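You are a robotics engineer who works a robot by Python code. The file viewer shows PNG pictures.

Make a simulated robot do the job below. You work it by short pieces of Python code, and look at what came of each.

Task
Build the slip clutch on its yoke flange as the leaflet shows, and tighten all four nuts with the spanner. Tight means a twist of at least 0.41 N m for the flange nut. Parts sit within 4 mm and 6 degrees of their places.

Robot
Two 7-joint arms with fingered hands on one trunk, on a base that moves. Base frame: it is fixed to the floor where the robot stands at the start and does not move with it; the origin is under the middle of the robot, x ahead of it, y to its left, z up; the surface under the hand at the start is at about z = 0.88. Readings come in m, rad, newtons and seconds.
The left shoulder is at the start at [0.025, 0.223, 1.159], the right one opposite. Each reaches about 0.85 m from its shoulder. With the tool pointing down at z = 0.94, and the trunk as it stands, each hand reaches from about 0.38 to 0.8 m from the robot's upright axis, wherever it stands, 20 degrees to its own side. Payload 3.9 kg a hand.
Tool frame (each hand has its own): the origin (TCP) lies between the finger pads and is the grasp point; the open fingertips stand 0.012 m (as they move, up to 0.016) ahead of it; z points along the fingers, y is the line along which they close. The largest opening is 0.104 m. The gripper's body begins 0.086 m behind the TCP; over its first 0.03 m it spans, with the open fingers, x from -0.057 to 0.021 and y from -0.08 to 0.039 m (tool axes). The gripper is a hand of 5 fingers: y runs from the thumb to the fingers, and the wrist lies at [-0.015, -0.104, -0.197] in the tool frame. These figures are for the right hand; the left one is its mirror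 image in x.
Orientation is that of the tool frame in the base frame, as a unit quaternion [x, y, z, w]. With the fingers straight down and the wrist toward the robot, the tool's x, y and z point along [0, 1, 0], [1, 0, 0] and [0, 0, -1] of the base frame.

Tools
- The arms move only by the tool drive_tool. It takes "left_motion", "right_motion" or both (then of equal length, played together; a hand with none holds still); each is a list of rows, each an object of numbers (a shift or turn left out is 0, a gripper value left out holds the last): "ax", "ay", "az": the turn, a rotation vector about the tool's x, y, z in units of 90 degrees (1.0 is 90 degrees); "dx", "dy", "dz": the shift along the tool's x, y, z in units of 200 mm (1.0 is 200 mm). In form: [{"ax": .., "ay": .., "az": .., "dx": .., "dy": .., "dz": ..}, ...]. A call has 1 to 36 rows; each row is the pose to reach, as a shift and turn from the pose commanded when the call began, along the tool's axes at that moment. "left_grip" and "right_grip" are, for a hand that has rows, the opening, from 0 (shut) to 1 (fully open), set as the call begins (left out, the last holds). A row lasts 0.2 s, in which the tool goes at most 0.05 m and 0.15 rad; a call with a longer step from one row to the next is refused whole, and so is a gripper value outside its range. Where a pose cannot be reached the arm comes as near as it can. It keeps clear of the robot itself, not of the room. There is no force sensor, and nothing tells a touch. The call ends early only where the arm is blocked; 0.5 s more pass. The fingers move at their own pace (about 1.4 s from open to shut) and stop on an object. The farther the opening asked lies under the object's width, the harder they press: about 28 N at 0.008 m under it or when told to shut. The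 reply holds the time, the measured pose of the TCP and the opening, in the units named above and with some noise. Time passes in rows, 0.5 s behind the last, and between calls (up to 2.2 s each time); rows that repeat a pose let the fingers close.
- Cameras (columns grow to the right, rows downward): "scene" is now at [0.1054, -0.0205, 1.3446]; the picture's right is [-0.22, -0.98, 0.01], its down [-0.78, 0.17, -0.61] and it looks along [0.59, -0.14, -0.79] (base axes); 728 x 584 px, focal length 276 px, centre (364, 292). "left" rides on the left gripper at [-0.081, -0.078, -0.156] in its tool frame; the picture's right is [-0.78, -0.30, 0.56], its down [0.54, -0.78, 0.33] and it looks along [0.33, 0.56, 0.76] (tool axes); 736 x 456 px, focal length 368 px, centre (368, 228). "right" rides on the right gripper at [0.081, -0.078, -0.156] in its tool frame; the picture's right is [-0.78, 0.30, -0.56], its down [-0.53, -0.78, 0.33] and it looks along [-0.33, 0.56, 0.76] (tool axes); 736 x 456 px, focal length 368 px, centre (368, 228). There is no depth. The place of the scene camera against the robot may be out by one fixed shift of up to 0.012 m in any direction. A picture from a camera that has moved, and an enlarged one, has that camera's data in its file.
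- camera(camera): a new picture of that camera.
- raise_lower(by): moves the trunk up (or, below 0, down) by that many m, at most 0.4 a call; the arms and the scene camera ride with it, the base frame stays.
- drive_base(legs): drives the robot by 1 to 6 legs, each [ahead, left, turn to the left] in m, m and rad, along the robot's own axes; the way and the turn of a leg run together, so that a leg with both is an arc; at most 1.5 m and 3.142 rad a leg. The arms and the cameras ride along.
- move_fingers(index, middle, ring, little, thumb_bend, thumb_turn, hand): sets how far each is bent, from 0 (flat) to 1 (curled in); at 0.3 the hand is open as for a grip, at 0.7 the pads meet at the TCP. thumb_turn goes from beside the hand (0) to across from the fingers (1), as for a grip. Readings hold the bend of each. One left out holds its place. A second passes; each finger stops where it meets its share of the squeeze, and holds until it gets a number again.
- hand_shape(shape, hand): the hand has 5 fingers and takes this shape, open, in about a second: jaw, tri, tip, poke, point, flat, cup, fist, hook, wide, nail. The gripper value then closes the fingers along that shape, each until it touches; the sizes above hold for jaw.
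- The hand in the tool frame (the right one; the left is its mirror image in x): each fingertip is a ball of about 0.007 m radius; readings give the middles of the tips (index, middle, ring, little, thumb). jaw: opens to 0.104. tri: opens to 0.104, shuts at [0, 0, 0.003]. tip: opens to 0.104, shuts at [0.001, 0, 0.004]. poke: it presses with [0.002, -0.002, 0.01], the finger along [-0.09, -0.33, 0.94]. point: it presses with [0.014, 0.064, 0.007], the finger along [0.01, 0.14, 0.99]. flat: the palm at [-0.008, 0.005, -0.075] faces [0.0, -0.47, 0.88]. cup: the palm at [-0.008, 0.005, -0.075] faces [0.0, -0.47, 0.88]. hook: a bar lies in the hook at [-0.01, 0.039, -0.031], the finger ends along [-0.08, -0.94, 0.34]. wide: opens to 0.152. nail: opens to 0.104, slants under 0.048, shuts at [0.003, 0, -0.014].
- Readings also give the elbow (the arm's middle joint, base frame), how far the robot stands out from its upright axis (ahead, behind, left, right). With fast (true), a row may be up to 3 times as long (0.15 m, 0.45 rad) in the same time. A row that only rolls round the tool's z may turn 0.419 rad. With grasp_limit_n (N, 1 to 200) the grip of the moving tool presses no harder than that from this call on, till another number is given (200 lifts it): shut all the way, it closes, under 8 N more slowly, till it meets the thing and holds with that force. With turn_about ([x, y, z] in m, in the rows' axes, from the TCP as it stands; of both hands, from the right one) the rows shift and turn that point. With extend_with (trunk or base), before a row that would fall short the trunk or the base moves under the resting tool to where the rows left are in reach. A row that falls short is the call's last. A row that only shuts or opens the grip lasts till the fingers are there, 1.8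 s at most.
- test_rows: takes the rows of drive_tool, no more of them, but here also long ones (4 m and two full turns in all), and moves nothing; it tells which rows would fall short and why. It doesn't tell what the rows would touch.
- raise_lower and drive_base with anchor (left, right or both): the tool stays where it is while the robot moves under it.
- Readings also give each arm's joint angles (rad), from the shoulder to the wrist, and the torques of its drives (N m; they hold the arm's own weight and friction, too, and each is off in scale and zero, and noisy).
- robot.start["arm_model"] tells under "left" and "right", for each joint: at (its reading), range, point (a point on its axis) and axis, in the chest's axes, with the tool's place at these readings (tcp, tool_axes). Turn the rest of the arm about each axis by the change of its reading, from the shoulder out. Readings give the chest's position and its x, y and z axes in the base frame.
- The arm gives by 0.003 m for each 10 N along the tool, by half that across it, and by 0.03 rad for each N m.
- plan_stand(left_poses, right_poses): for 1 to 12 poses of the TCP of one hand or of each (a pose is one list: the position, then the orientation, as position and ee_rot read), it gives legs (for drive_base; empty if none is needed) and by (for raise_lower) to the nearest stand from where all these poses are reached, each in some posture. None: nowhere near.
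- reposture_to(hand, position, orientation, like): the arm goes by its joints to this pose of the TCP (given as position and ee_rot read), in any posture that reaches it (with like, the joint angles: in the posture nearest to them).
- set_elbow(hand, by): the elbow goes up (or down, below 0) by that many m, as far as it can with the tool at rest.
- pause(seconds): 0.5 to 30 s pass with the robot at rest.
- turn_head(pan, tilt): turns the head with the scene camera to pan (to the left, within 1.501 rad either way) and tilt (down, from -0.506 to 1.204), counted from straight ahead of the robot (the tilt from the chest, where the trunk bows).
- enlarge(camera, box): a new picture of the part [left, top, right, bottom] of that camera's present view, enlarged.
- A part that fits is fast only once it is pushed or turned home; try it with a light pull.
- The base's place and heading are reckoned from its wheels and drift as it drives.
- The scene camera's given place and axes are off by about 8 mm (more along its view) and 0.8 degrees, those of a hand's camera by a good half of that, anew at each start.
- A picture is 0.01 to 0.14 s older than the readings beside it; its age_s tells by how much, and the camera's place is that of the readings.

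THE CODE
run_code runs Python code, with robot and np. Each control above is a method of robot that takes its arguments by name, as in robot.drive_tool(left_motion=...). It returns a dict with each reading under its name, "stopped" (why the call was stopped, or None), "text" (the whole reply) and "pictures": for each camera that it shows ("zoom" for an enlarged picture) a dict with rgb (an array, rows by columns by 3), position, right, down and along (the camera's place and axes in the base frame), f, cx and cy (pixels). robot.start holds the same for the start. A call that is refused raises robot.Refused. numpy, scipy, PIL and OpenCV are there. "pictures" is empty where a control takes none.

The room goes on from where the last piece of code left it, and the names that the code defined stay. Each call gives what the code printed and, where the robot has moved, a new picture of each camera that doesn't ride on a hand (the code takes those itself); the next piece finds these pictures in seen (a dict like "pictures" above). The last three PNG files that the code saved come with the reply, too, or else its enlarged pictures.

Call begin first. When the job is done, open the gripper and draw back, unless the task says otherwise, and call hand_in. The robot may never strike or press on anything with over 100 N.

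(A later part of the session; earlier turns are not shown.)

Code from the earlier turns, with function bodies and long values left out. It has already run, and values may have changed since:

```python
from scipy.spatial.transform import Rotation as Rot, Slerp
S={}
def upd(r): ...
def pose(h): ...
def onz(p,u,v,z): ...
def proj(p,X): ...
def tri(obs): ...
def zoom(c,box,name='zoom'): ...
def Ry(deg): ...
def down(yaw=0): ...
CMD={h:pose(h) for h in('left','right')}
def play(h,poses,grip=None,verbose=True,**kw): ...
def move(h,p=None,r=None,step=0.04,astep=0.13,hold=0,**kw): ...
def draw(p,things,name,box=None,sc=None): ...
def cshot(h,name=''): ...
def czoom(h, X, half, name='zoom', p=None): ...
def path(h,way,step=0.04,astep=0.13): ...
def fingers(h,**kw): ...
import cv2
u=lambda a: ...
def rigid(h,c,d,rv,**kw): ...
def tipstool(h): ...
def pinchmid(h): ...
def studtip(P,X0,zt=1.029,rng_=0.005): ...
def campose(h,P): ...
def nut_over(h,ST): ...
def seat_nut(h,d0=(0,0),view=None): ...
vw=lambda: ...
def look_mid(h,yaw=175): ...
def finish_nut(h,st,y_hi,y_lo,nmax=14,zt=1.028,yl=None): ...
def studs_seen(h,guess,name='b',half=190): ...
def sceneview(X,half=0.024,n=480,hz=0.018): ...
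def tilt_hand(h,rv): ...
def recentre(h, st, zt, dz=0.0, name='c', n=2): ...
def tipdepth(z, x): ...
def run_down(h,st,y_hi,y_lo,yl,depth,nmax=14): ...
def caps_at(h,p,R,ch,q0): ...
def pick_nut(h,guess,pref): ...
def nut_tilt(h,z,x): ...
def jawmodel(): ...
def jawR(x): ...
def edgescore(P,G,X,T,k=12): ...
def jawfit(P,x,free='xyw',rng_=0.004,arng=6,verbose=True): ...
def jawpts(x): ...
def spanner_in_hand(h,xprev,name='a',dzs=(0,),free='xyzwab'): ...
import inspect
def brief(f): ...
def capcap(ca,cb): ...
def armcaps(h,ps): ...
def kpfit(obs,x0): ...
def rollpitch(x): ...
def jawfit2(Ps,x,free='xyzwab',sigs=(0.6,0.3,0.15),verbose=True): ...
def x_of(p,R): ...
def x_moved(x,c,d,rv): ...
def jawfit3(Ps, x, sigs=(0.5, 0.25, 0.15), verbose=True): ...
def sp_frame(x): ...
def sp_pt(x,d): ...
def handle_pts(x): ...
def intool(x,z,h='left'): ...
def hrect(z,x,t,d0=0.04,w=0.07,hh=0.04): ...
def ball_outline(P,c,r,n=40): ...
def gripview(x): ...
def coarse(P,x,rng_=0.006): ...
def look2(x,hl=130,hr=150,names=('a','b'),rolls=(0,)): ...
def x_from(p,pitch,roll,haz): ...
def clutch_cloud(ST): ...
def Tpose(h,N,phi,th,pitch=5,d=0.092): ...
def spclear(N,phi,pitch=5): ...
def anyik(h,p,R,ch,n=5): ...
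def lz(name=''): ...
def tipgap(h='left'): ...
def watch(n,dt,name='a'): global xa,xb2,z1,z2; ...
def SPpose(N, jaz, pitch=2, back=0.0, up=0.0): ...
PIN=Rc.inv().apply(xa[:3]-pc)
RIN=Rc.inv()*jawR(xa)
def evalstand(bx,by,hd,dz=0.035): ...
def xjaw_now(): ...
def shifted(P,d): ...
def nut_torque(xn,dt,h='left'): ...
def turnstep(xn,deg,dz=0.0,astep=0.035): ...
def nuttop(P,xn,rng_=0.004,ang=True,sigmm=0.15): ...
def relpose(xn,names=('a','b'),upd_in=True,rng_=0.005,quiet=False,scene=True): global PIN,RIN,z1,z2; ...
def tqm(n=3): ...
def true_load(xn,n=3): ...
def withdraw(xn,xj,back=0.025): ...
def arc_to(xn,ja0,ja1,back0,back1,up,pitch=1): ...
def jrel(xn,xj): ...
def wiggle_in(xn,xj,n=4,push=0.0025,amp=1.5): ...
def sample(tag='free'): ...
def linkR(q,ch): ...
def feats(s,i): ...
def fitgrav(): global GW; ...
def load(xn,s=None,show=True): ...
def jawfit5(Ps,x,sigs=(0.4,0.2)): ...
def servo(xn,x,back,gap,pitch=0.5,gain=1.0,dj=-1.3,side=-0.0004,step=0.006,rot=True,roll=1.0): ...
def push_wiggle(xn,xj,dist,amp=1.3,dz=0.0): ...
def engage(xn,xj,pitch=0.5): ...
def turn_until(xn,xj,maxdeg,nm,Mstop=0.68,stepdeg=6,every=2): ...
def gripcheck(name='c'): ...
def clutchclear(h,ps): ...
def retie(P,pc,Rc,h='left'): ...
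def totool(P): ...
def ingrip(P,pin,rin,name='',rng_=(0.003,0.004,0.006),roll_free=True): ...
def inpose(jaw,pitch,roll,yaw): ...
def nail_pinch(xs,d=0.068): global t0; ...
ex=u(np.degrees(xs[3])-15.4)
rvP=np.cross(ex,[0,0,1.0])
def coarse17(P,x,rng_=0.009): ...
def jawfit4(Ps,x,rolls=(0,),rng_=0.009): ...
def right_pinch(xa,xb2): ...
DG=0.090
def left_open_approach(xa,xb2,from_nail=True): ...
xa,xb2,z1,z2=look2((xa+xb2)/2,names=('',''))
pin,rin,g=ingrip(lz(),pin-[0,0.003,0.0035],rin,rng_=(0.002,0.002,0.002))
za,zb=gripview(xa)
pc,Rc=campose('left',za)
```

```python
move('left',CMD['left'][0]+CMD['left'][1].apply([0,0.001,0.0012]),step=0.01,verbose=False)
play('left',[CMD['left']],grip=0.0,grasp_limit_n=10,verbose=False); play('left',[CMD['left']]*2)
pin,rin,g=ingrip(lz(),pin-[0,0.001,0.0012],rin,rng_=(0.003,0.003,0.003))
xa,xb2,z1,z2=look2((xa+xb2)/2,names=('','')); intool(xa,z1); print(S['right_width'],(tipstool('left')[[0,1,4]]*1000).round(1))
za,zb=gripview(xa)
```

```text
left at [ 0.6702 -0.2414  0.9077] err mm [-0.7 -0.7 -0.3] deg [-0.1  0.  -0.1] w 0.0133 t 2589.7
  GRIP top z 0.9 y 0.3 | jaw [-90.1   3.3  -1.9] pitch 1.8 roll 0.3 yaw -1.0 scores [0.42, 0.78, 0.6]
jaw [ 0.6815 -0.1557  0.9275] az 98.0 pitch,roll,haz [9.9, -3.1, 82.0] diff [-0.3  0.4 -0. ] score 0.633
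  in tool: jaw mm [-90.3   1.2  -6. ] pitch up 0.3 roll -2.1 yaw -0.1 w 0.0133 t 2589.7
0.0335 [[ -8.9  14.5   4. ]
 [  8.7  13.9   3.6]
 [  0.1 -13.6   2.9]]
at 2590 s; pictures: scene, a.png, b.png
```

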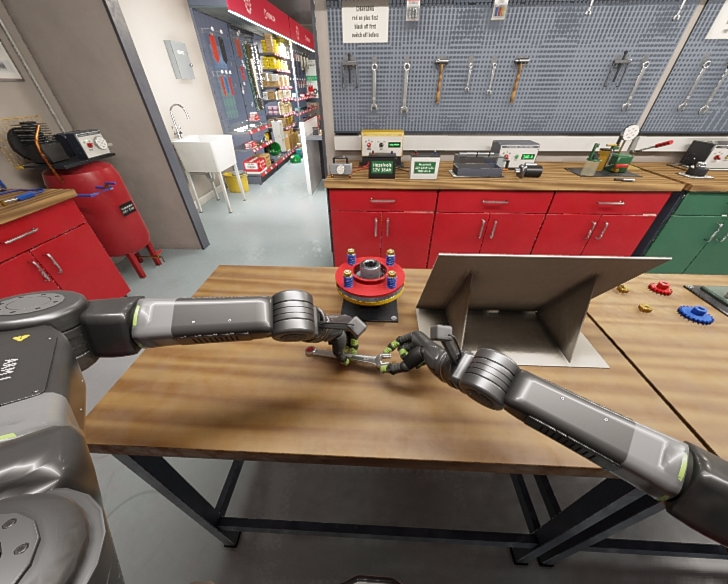

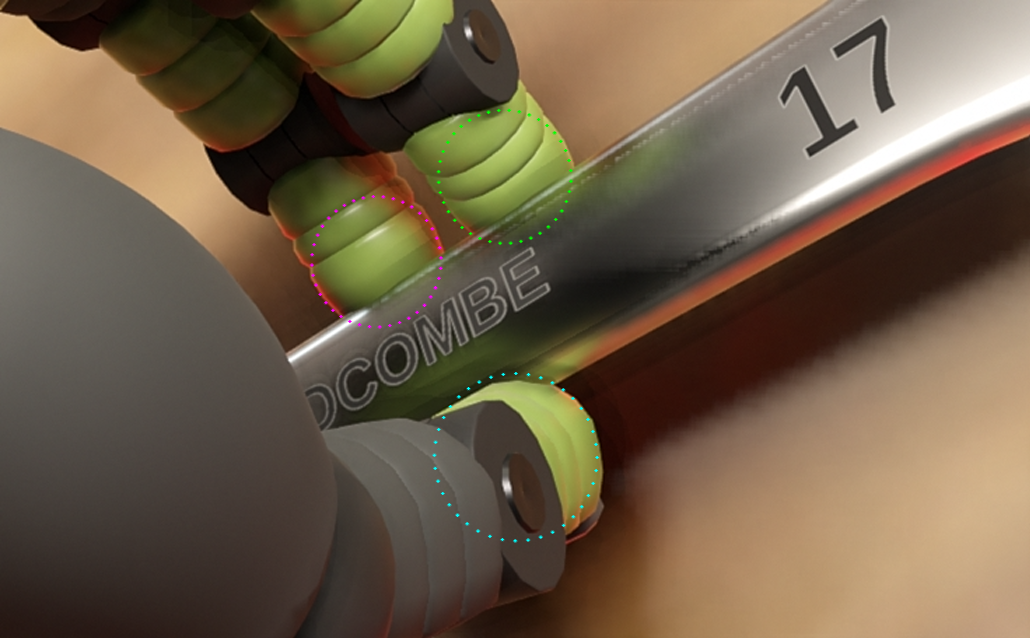

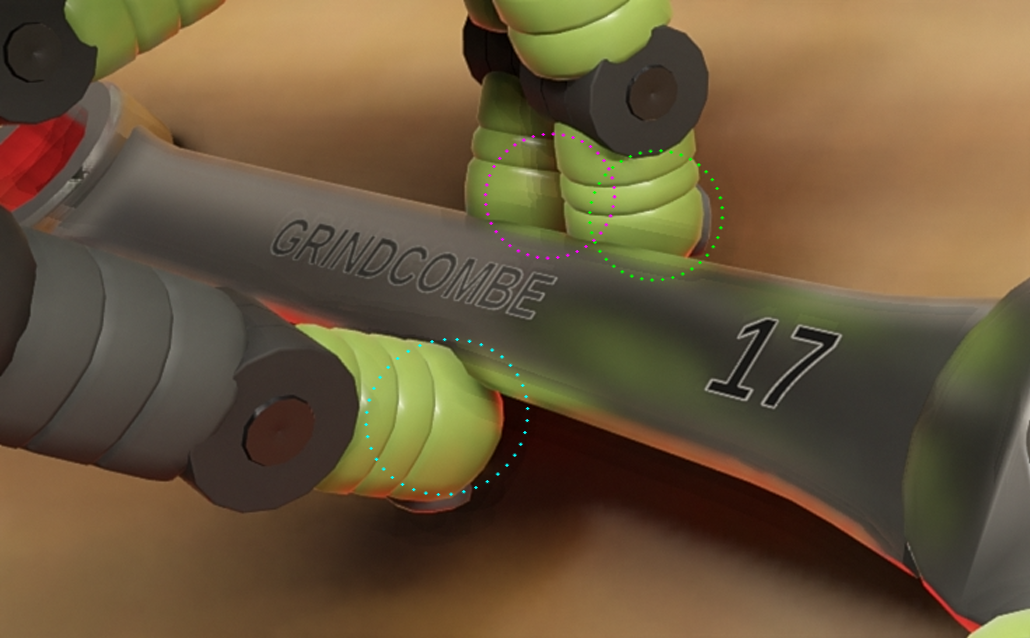

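```python
def gauge(name=''):
    global pin,rin,PIN,RIN
    pin,rin,g=ingrip(lz(),pin,rin,name,rng_=(0.003,0.004,0.006)); t=(tipstool('left')[[0,1,4]]*1000).round(1); print('     tips y',t[:,1],'z',t[:,2],'w',S['left_width'],'t',S['t']); return g
play('right',[CMD['right']],grip=0.55,verbose=False)
move('right',CMD['right'][0]+0.045*ex+[0,0,0.008],step=0.015,verbose=False)
gauge()
xm=(xa+xb2)/2; a_,b_,n_=sp_frame(xm); G2=sp_pt(xm,DG); axp=np.cross(a_,[0,0,1.0]); axp/=np.linalg.norm(axp)
rv=(Rot.from_rotvec(-np.radians(10)*axp)*Rot.from_rotvec(np.radians(3)*a_)).as_rotvec(); d=np.array([0,0,0.8945-G2[2]])
rigid('left',G2,d,rv,step=0.006,astep=0.04,grip=0.0,grasp_limit_n=16)
gauge(); upd(robot.pause(seconds=2)); gauge()
play('left',[CMD['left']]*3,grip=0.0,grasp_limit_n=24,verbose=False); gauge()
for k in range(3): upd(robot.pause(seconds=2)); gauge('a')
```

```text
GRIP top z 0.2 y 0.0 | jaw [-90.2   4.3   0.2] pitch -0.0 roll 1.0 yaw -0.1 scores [0.4, 0.77, 0.59]
     tips y [ 14.5  13.9 -13.6] z [4.  3.6 2.9] w 0.0133 t 2592.8
left at [ 0.6707 -0.2416  0.8922] err mm [-0.  -0.4 -1.3] deg [-0.  -0.1 -0.1] w 0.013 t 2594.2
  GRIP top z -0.7 y -0.1 | jaw [-90.9   3.3  -1.1] pitch 0.2 roll 0.6 yaw -0.7 scores [0.5, 0.81, 0.65]
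     tips y [ 12.4  12.8 -13.6] z [3.6 3.2 2.9] w 0.013 t 2594.2
  GRIP top z -0.8 y -0.2 | jaw [-90.9   3.4  -1.9] pitch 0.7 roll 0.6 yaw -0.6 scores [0.52, 0.81, 0.66]
     tips y [ 12.4  12.8 -13.6] z [3.6 3.2 2.9] w 0.013 t 2596.2
  GRIP top z -4.3 y -3.5 | jaw [-92.7   1.  -20.6] pitch 10.1 roll -2.5 yaw 0.0 scores [0.21, 0.12, 0.26]
     tips y [7.3 2.7 0.4] z [ 1.7  0.2 -2.6] w 0.0063 t 2597.2
  GRIP top z -1.8 y -0.3 | jaw [-91.3   2.9 -29.2] pitch 16.9 roll -2.9 yaw -0.8 scores [0.23, 0.21, 0.16]
     tips y [ 7.4 -2.   4.2] z [ 3.7 -1.1 -2.3] w 0.0013 t 2599.2
  GRIP top z 21.1 y 9.7 | jaw [-84.1  26.7  14.1] pitch 4.5 roll 2.7 yaw 8.4 scores [0.22, 0.03, 0.12]
     tips y [ 1.4 -5.9 12.6] z [ 1.1 -2.2 -5.2] w 0.0001 t 2601.2
  GRIP top z 16.1 y 8.4 | jaw [-76.8  46.5  37.8] pitch -15.1 roll 16.7 yaw 23.5 scores [0.24, 0.04, 0.1]
     tips y [ 1.4 -5.9 13.1] z [ 1.1 -2.2 -5.1] w 0.0001 t 2603.2
at 2603 s; pictures: scene, a.png
```

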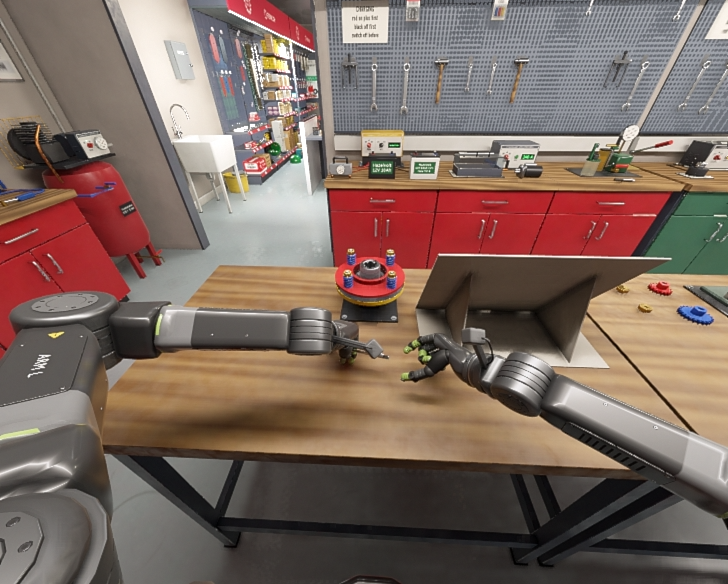

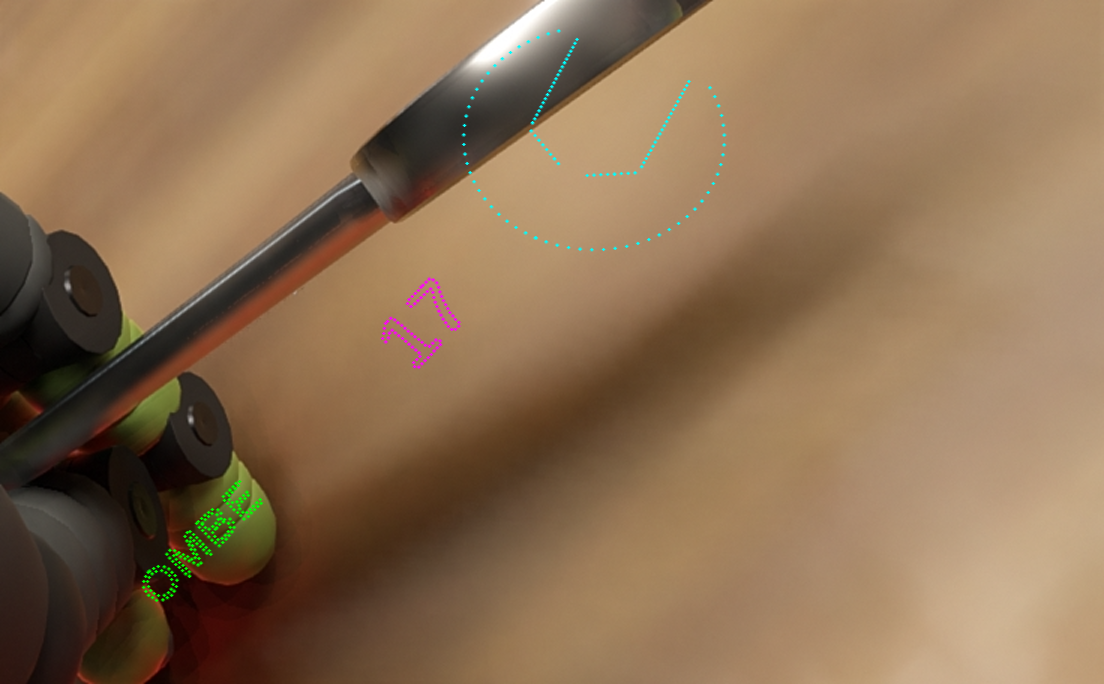

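```python
P1=cshot('left','a'); P2=czoom('right',pose('left')[0]+[0,0,0.02],200,'b'); P3=czoom('scene',pose('left')[0]+[0,0,0.02],70,'c'); print(S['left_bend'],(tipstool('left')*1000).round(1))
```

```text
[0.72, 0.75, 1.0, 1.0, 0.75, 1.0] [[ -8.2   1.4   1.1]
 [ 10.3  -5.9  -2.2]
 [ 24.8  -4.1 -66.4]
 [ 36.9  -5.  -70.8]
 [ -0.2  13.1  -5.1]]
at 2603 s; pictures: a.png, b.png, c.png
```

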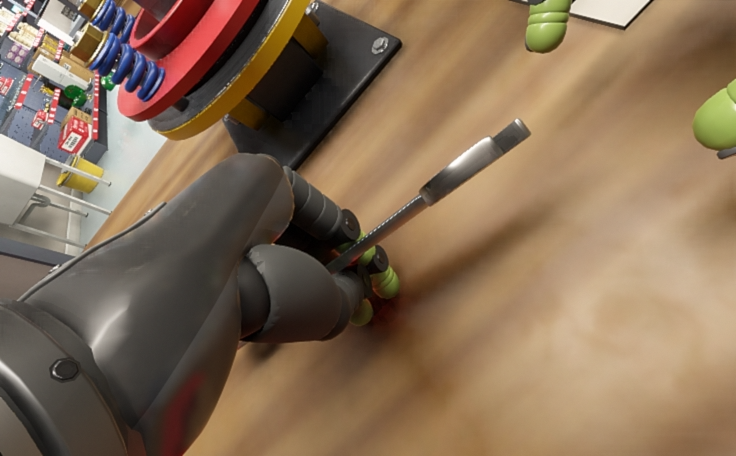

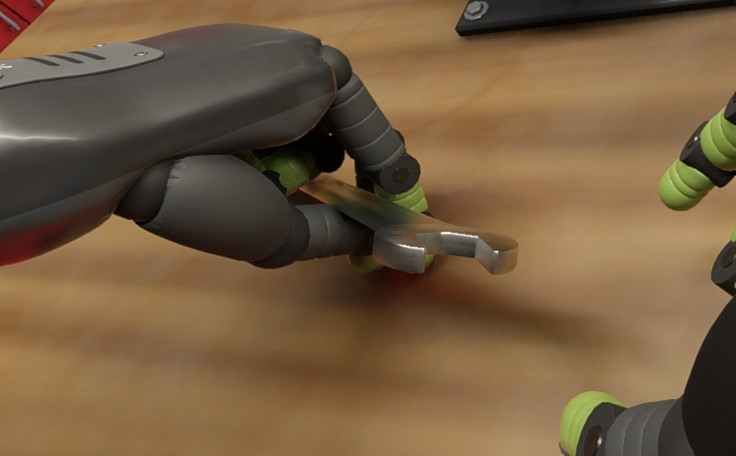

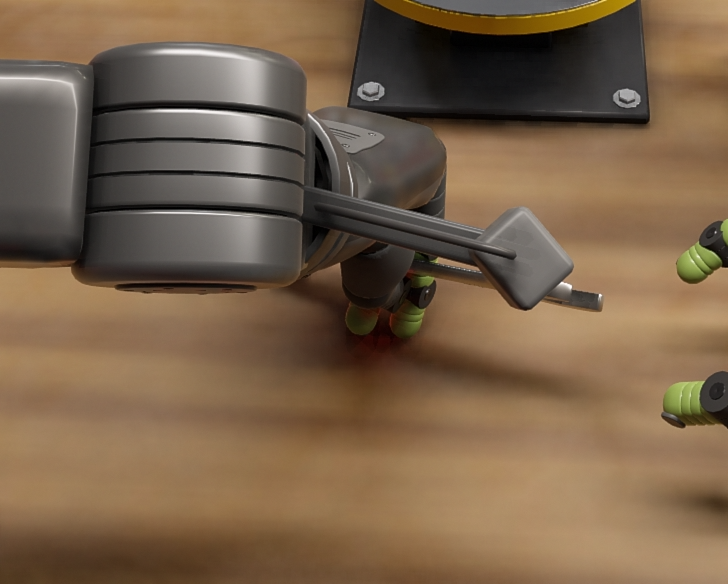

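```python
play('left',[CMD['left']],grip=0.04,grasp_limit_n=8,verbose=False)
for g_ in (0.08,0.12,0.16):
    play('left',[CMD['left']],grip=g_,verbose=False)
print((tipstool('left')[[0,1,4]]*1000).round(1)); P1=cshot('left','a'); P2=czoom('right',pose('left')[0]+[0,0,0.02],200,'b')
```

```text
[[ -7.7  13.5   3.8]
 [  8.3  14.9   4.1]
 [  1.5 -14.    2.4]]
at 2608 s; pictures: scene, a.png, b.png
```

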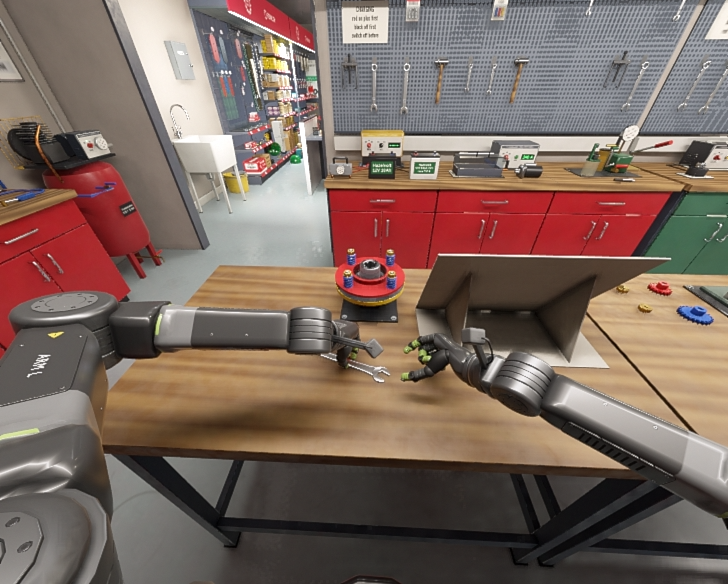

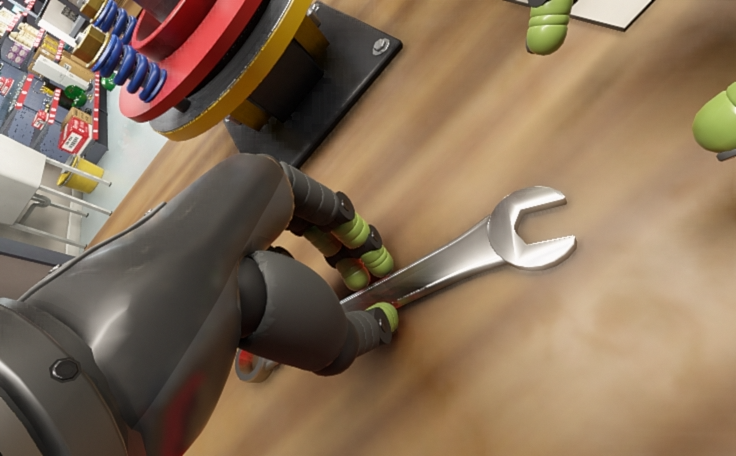

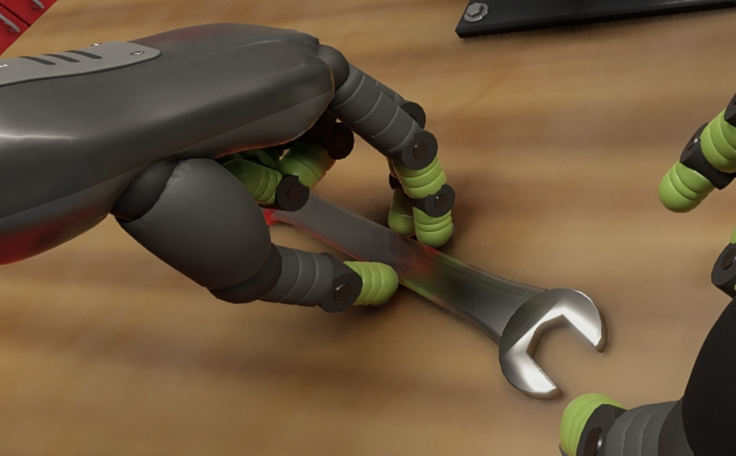

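```python
SGN=-1
def sp_frame(x):
    R=jawR(x); a=R.apply(u(-16.2*SGN)); n=R.apply([0,0,1.0]); b=np.cross(n,a); return a,b,n
def sp_pt(x,d):
    a,b,n=sp_frame(x); return x[:3]-0.00325*n-d*a-0.0045*SGN*b
def rollpitch(x):
    a,b,n=sp_frame(x); return np.degrees(np.arcsin(a[2])).round(1),np.degrees(np.arcsin(b[2])).round(1),np.degrees(np.arctan2(a[1],a[0])).round(1)
_c17=coarse17
def coarse17(P,x,rng_=0.009): return _c17(P,x,rng_) if SGN>0 else coarse(P,x,0.004)
exec(inspect.getsource(nail_pinch).replace('-15.4;','-15.4*SGN;'))
play('left',[CMD['left']],grip=0.33,verbose=False)
move('left',CMD['left'][0]+[0,0,0.04],step=0.012)
move('right',CMD['right'][0]+0.02*ex+[0,0,0.015],step=0.02,verbose=False)
J0=onz(P1,540,224,0.8868); Rg=onz(P1,258,364,0.889); haz=np.degrees(np.arctan2(*(J0-Rg)[1::-1])); print(J0,haz)
x0=np.r_[J0,np.radians(haz-16.2),0,0]
z=czoom('left',x0[:3],110,''); x0[:3]=onz(z,*proj(z,coarse(z,x0,0.008)[1]),0.8868); xs=jawfit(z,x0,'xyw',rng_=0.002); draw(z,[jawpts(xs)],'a',sc=1)
P=cshot('left',''); draw(P,[np.array([sp_pt(xs,d)+[0,0,0.003] for d in np.arange(0,0.19,0.01)])],'b',sc=1);
```

```text
left at [ 0.6716 -0.2417  0.9343] err mm [ 0.9 -0.5  0.8] deg [0.1 0.  0.1] w 0.0351 t 2610.2
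[ 0.6938 -0.1587  0.8868] 78.15416788461005
jaw [ 0.6928 -0.1586  0.8868] az 62.5 tilt [0. 0.] score 0.704
at 2611 s; pictures: scene, a.png, b.png
```

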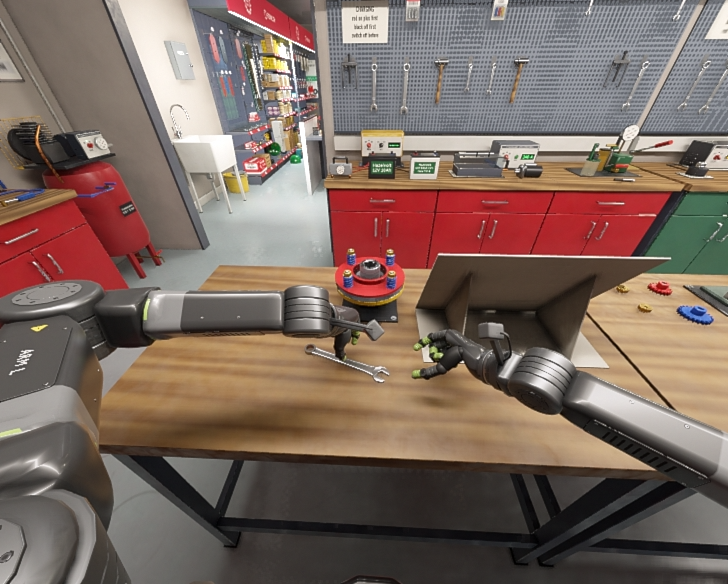

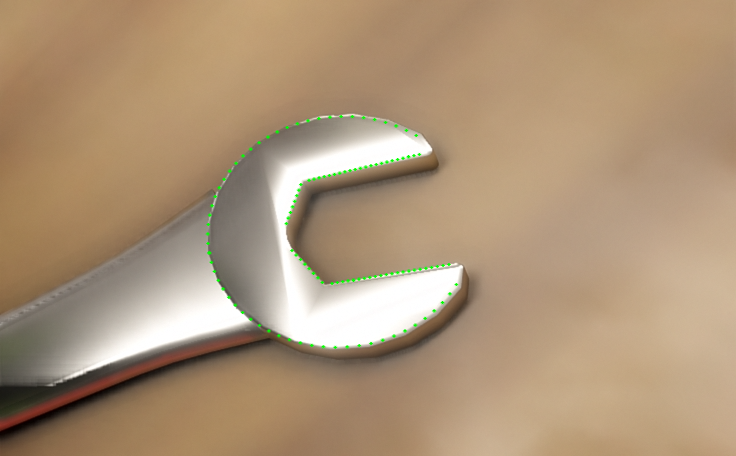

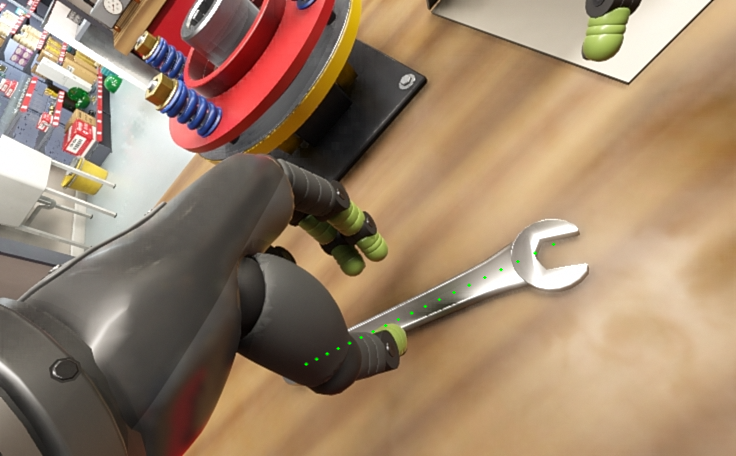

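```python
def lift_jaw(xs):
    global ex,rvP
    h='left'; ex=u(np.degrees(xs[3])-15.4*SGN); rvP=np.cross(ex,[0,0,1.0]); PIV=np.r_[sp_pt(xs,0.199)[:2],0.880]
    rigid(h,PIV,np.zeros(3),np.radians(12.0)*rvP,step=0.006,astep=0.03,verbose=False)
    cH=pinchmid(h)-[0,0,0.006]; ax=Rot.from_rotvec(np.radians(10)*rvP).apply(ex)
    rigid(h,cH,np.zeros(3),-np.radians(11)*ax,step=0.006,astep=0.05)
    x0=x_moved(xs,PIV,np.zeros(3),np.radians(10.8)*rvP)+[0.002,0,0,0,0,0]
    RR=down(np.degrees(xs[3])-15.4*SGN+99)*Ry(52); ps=path('right',[(x0[:3]+0.055*ex+[0,0,0.02],RR)],0.025,0.1)
    c=capcap(armcaps('left',[CMD['left']])[0],armcaps('right',ps)[0]); print(c); assert c[0]>0.02
    play('right',ps,grip=0.56,verbose=False)
    return look2(x0,rolls=(-6,0,6))
xs=nail_pinch(xs)
xa,xb2,z1,z2=lift_jaw(xs)
```

```text
clutch clearance 0.067
jaw [ 0.6932 -0.1588  0.8868] az 62.1 tilt [0. 0.] score 0.679
err [-0.0014  0.0043 -0.017 ]
[ 0.676  -0.2217  0.8878] [0.  0.2 0.1]
[ 0.6748 -0.2209  0.8877] [-0.   0.4  2.4]
left at [ 0.6727 -0.2237  0.8737] err mm [-0.3 -1.   1. ] deg [-0.1 -0.1  0.1] w 0.0131 t 2620.5
left at [ 0.6755 -0.2261  0.8983] err mm [ 1.4 -1.6 -1.6] deg [-0.1 -0.3  0.1] w 0.0101 t 2623.8
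(np.float64(0.088), (5, 7))
jaw [ 0.6929 -0.1626  0.9241] az 60.8 pitch,roll,haz [9.7, 0.8, 76.9] diff [-0.3  0.6 -0.2] score 0.604
at 2625 s; pictures: scene, a.png, b.png
```

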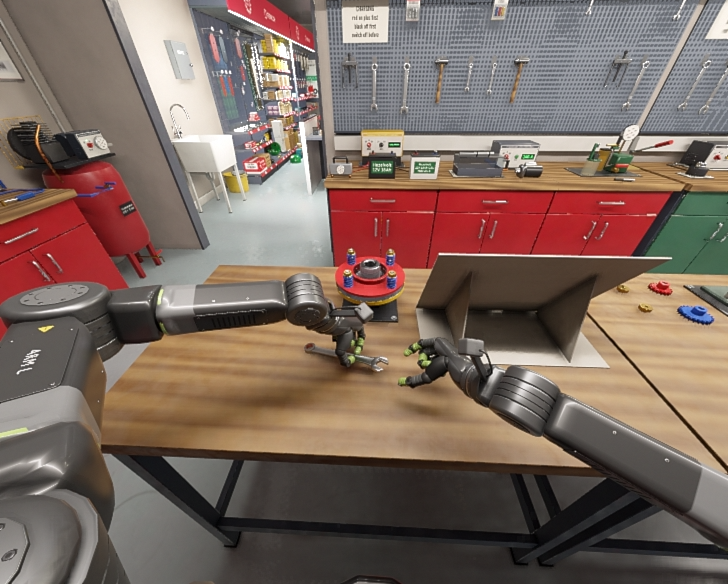

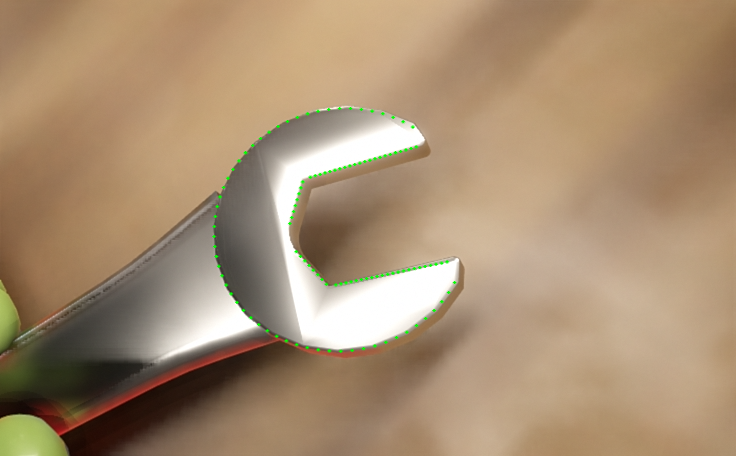

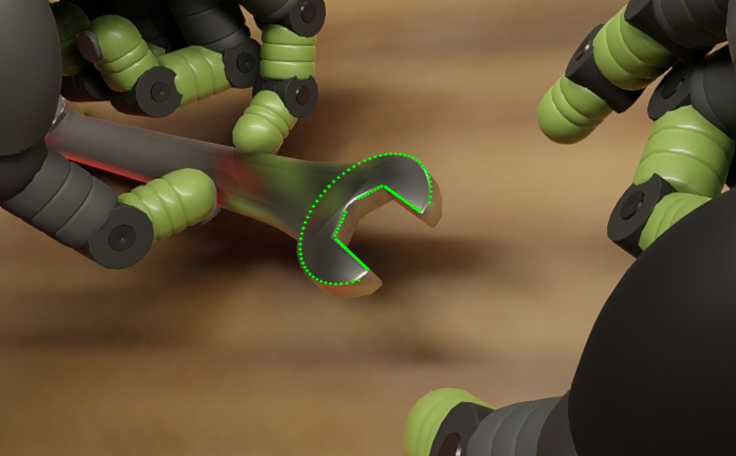

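```python
exec(inspect.getsource(right_pinch).replace('down(haz+99)','down(haz+(99 if SGN>0 else 87))'))
xa,xb2,ok=right_pinch(xa,xb2); print(ok,S['right_width'])
if ok:
    play('left',[CMD['left']],grip=0.33,verbose=False); move('left',CMD['left'][0]+[0,0,0.02],step=0.01,verbose=False)
    xa,xb2,z1,z2=look2((xa+xb2)/2); xm=(xa+xb2)/2
    a_,b_,n_=sp_frame(xm); RL=Rot.from_rotvec(np.radians(-2)*a_)*Rot.from_matrix(np.array([-a_,b_,-n_]).T); G2=sp_pt(xm,0.088)
    play('left',path('left',[(CMD['left'][0]+[0,0,0.02],CMD['left'][1]),(G2+0.04*n_,RL)],0.02,0.1),verbose=False)
    upd(robot.hand_shape(shape='tri',hand='left')); play('left',[CMD['left']],grip=0.30,verbose=False)
    move('left',G2-(pose('left')[0]-CMD['left'][0]),RL,step=0.012,grip=0.30)
    xa,xb2,z1,z2=look2((xa+xb2)/2,names=('','')); intool(xa,z1); za,zb=gripview(xa)
```

```text
(np.float64(0.049), (7, 7))
right at [ 0.6939 -0.1526  0.9248] err mm [0.5 0.1 0.6] deg [-0.1 -0.2  0.2] w 0.0583 t 2626.0
jaw [ 0.692  -0.1626  0.9255] az 62.7 pitch,roll,haz [9.0, -0.3, 78.9] diff [ 0.4 -0.2 -0.2] score 0.65
d [-0.0022 -0.0083 -0.0019]
right at [ 0.6904 -0.1615  0.9224] err mm [-0.8 -0.4  0.1] deg [-0.1 -0.2  0.2] w 0.0457 t 2626.9
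jaw [ 0.6915 -0.1623  0.9248] az 63.4 pitch,roll,haz [9.0, 0.0, 79.6] diff [ 0.3  0.3 -0.3] score 0.681
d [-0.0004 -0.0002 -0.0011]
right at [ 0.6907 -0.1617  0.9211] err mm [-0.3 -0.5 -0.5] deg [-0.1 -0.2  0.2] w 0.0352 t 2629.5
jaw [ 0.6918 -0.1621  0.9262] az 62.0 pitch,roll,haz [8.7, -0.8, 78.2] diff [-1.   0.8  0.3] score 0.655
True 0.0352
jaw [ 0.6923 -0.1614  0.9265] az 62.8 pitch,roll,haz [9.4, 1.0, 78.9] diff [-0.3 -0.1  0.2] score 0.644
left at [ 0.6708 -0.2462  0.9073] err mm [ 0.4 -1.1 -2. ] deg [-0.  -0.1  0.4] w 0.0285 t 2637.9
jaw [ 0.6921 -0.1621  0.9244] az 63.2 pitch,roll,haz [8.2, -0.7, 79.4] diff [-2.4  1.   1.1] score 0.665
  in tool: jaw mm [-89.   -5.8  -1.5] pitch up -1.1 roll 0.5 yaw 0.3 w 0.0285 t 2637.9
at 2638 s; pictures: scene, a.png, b.png
```

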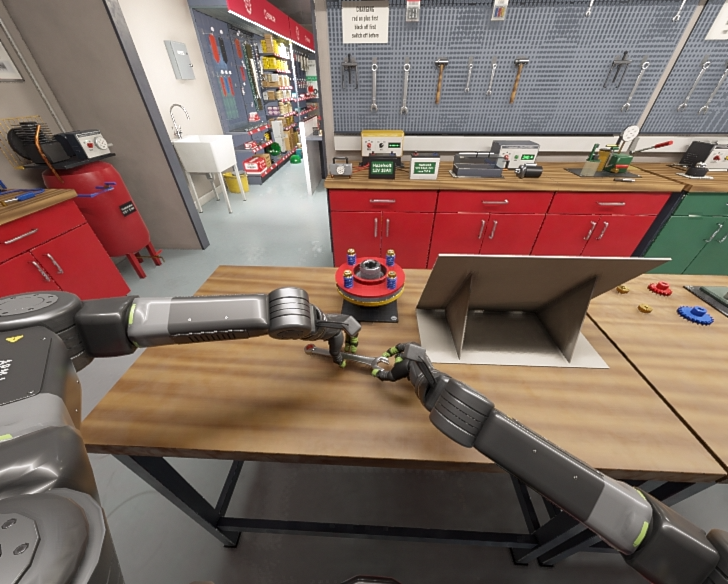

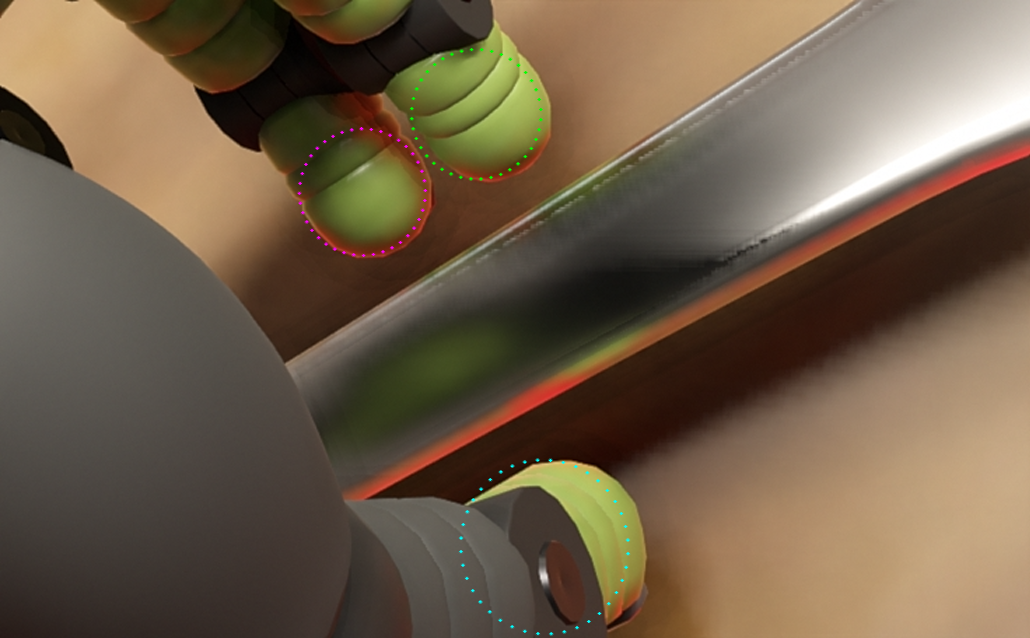

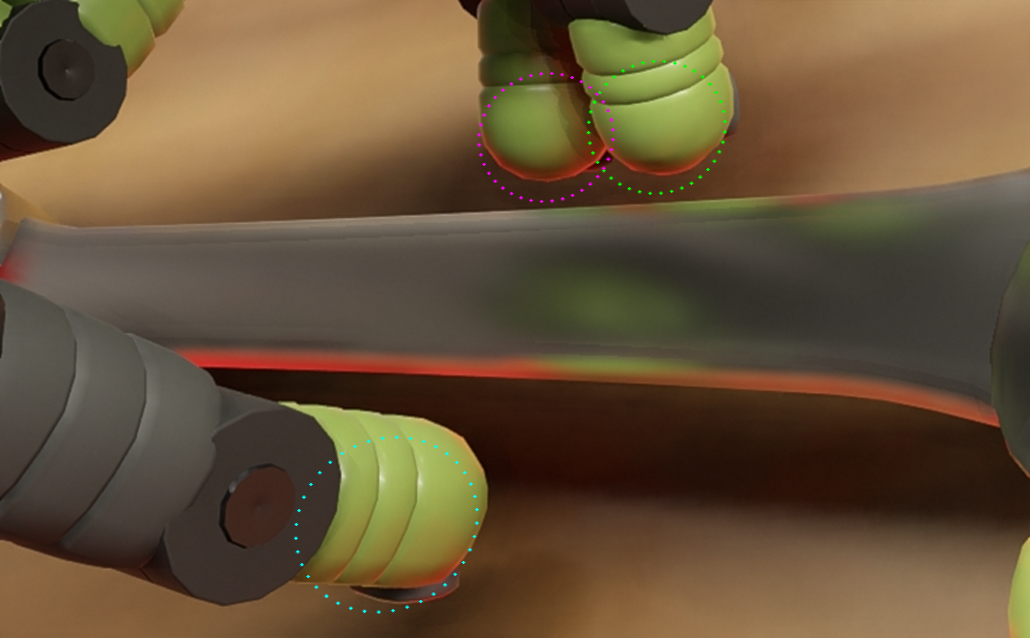

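```python
move('left',CMD['left'][0]+CMD['left'][1].apply([0,-0.0005,0.0008]),step=0.01,verbose=False)
play('left',[CMD['left']],grip=0.115,grasp_limit_n=200,verbose=False)
FB=[340,215,420,330]
def fz(): return cv2.cvtColor(zoom('left',[310,210,450,330],'')['rgb'],cv2.COLOR_RGB2GRAY).astype(np.float32)
def fingerflow(a,b):
    fl=cv2.calcOpticalFlowFarneback(a.astype(np.uint8),b.astype(np.uint8),None,0.5,3,41,5,7,1.5,0); H,W=a.shape; o=[]
    for (x,y) in ((372,238),(345,258),(375,322)):
        X=int((x-310)/140*W); Y=int((y-210)/120*H); o.append(np.median(fl[max(0,Y-25):Y+25,X-25:X+25].reshape(-1,2),0)/(W/140*1.94))
    return np.round(o,1).tolist()
F0=None
for k in range(8):
    play('left',[CMD['left']]*4,verbose=False); F=fz(); F0=F if F0 is None else F0
    print(S['t'],S['left_width'],(tipstool('left')[[0,1,4]][:,1:]*1000).round(1).tolist(),fingerflow(F0,F))
za,zb=gripview(xa)
```

```text
2640.6 0.0147 [[14.4, 4.2], [14.0, 4.0], [-14.2, 3.1]] [[-0.0, -0.0], [0.0, 0.0], [-0.0, -0.0]]
2641.5 0.015 [[14.4, 4.2], [14.0, 4.0], [-14.2, 3.1]] [[0.10000000149011612, -0.20000000298023224], [0.0, 0.0], [0.10000000149011612, -0.0]]
2642.4 0.0148 [[14.4, 4.2], [14.0, 4.0], [-14.2, 3.1]] [[0.10000000149011612, -0.20000000298023224], [0.0, 0.0], [0.0, -0.0]]
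2643.3 0.0148 [[14.4, 4.2], [14.0, 4.0], [-14.2, 3.1]] [[0.10000000149011612, -0.20000000298023224], [0.0, 0.0], [0.0, -0.0]]
2644.2 0.0148 [[14.4, 4.2], [14.0, 4.0], [-14.2, 3.1]] [[0.10000000149011612, -0.20000000298023224], [0.0, 0.0], [0.0, -0.0]]
2645.3 0.0146 [[13.0, 3.7], [13.8, 4.5], [-14.2, 2.3]] [[-0.4000000059604645, 0.10000000149011612], [0.20000000298023224, -0.10000000149011612], [0.10000000149011612, 0.0]]
2646.5 0.0151 [[14.4, 3.9], [13.8, 4.5], [-14.2, 2.3]] [[-0.20000000298023224, -0.10000000149011612], [0.30000001192092896, -0.20000000298023224], [0.0, -0.0]]
2647.8 0.0154 [[14.1, 4.1], [14.8, 3.8], [-15.8, 2.0]] [[-0.4000000059604645, 0.4000000059604645], [-0.0, 0.10000000149011612], [0.10000000149011612, 0.4000000059604645]]
at 2648 s; pictures: scene, a.png, b.png
```

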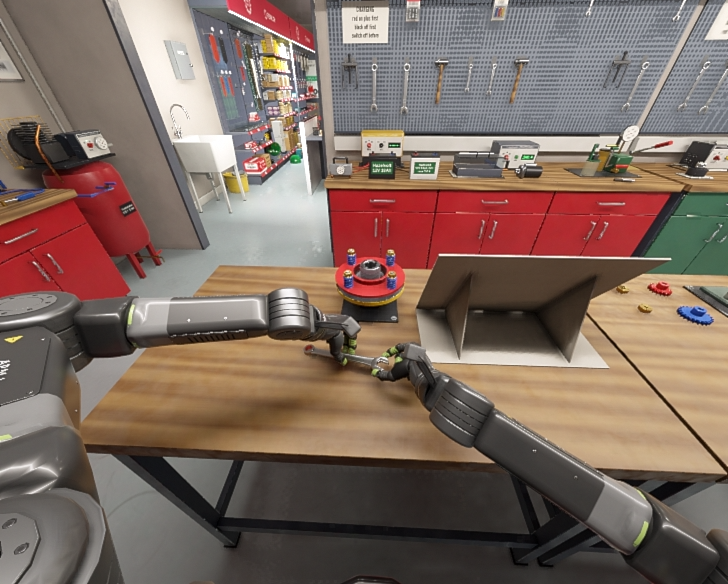

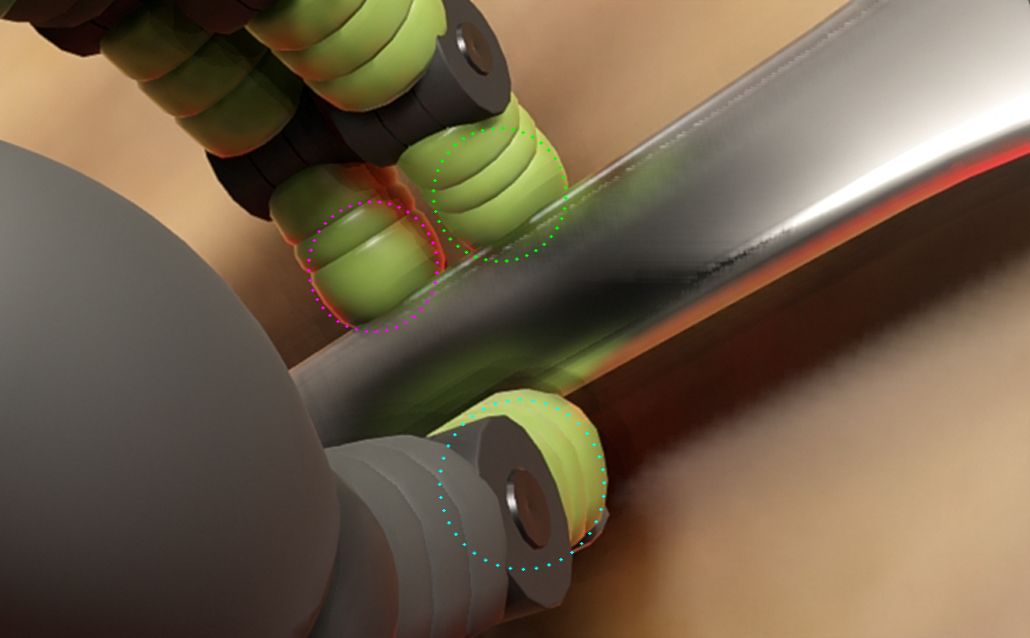

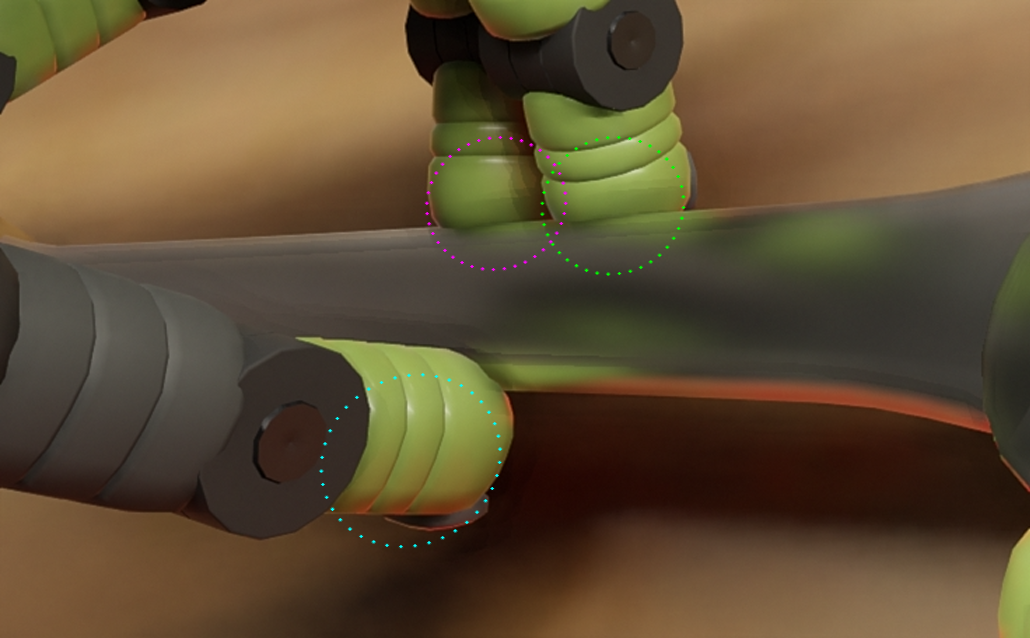

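```python
def fingerflow(a,b):
    fl=cv2.calcOpticalFlowFarneback(a.astype(np.uint8),b.astype(np.uint8),None,0.5,3,41,5,7,1.5,0); H,W=a.shape; o=[]
    for (x,y) in ((372,238),(345,258),(375,322)):
        X=int((x-310)/140*W); Y=int((y-210)/120*H); o+=list(np.median(fl[max(0,Y-25):Y+25,X-25:X+25].reshape(-1,2),0)/(W/140*1.94))
    return ' '.join(f'{v:5.1f}' for v in o)
print(S['left_bend'],S['left_shape']); F0=fz()
r=fingers('left',little=1.0); print(r['text'][:300])
for k in range(8):
    F=fz(); print(S['t'],S['left_shape'],S['left_width'],S['left_bend'],(tipstool('left')[[0,1,4]]*1000).round(1).tolist(),fingerflow(F0,F))
    upd(robot.pause(seconds=2))
za,zb=gripview(xa)
```

```text
[0.65, 0.65, 1.0, 1.0, 0.64, 1.0] tri
t: 2648.7
left_position: [0.6718, -0.2458, 0.9081]
left_ee_rot: [-0.635, 0.768, 0.045, 0.069]
left_width: 0.0143
left_shape: fingers
left_bend: [0.64, 0.65, 1.0, 1.0, 0.65, 1.0]
left_fingertips: [[-0.0087, 0.0138, 0.0045], [0.0071, 0.014, 0.0038], [0.0251, -0.0041, -0.0645], [0.0346, -0.0089, -0.067
2648.7 fingers 0.0143 [0.64, 0.65, 1.0, 1.0, 0.65, 1.0] [[-8.7, 13.8, 4.5], [7.1, 14.0, 3.8], [-0.3, -14.1, 2.4]]   0.5   0.0   0.3  -0.1   0.0  -0.6
2650.7 fingers 0.0143 [0.64, 0.65, 1.0, 1.0, 0.65, 1.0] [[-8.7, 13.8, 4.5], [7.1, 14.0, 3.8], [-0.3, -14.1, 2.4]]   0.5   0.0   0.3  -0.1   0.0  -0.5
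2652.7 fingers 0.0143 [0.64, 0.65, 1.0, 1.0, 0.65, 1.0] [[-8.7, 13.8, 4.5], [7.1, 14.0, 3.8], [-0.3, -14.1, 2.4]]   0.5   0.0   0.3  -0.1   0.0  -0.6
2654.7 fingers 0.0143 [0.64, 0.65, 1.0, 1.0, 0.65, 1.0] [[-8.7, 13.8, 4.5], [7.1, 14.0, 3.8], [-0.3, -14.1, 2.4]]   0.5   0.0   0.3  -0.1   0.0  -0.5
2656.7 fingers 0.0143 [0.64, 0.65, 1.0, 1.0, 0.65, 1.0] [[-8.7, 13.8, 4.5], [7.1, 14.0, 3.8], [-0.3, -14.1, 2.4]]   0.5   0.0   0.3  -0.1   0.0  -0.6
2658.7 fingers 0.0143 [0.64, 0.65, 1.0, 1.0, 0.65, 1.0] [[-8.7, 13.8, 4.5], [7.1, 14.0, 3.8], [-0.3, -14.1, 2.4]]   0.5   0.0   0.3  -0.1   0.0  -0.5
2660.7 fingers 0.0143 [0.64, 0.65, 1.0, 1.0, 0.65, 1.0] [[-8.7, 13.8, 4.5], [7.1, 14.0, 3.8], [-0.3, -14.1, 2.4]]   0.5   0.0   0.3  -0.1   0.0  -0.5
2662.7 fingers 0.0143 [0.64, 0.65, 1.0, 1.0, 0.65, 1.0] [[-8.7, 13.8, 4.5], [7.1, 14.0, 3.8], [-0.3, -14.1, 2.4]]   0.5   0.0   0.3  -0.1   0.0  -0.6
at 2665 s; pictures: scene, a.png, b.png
```

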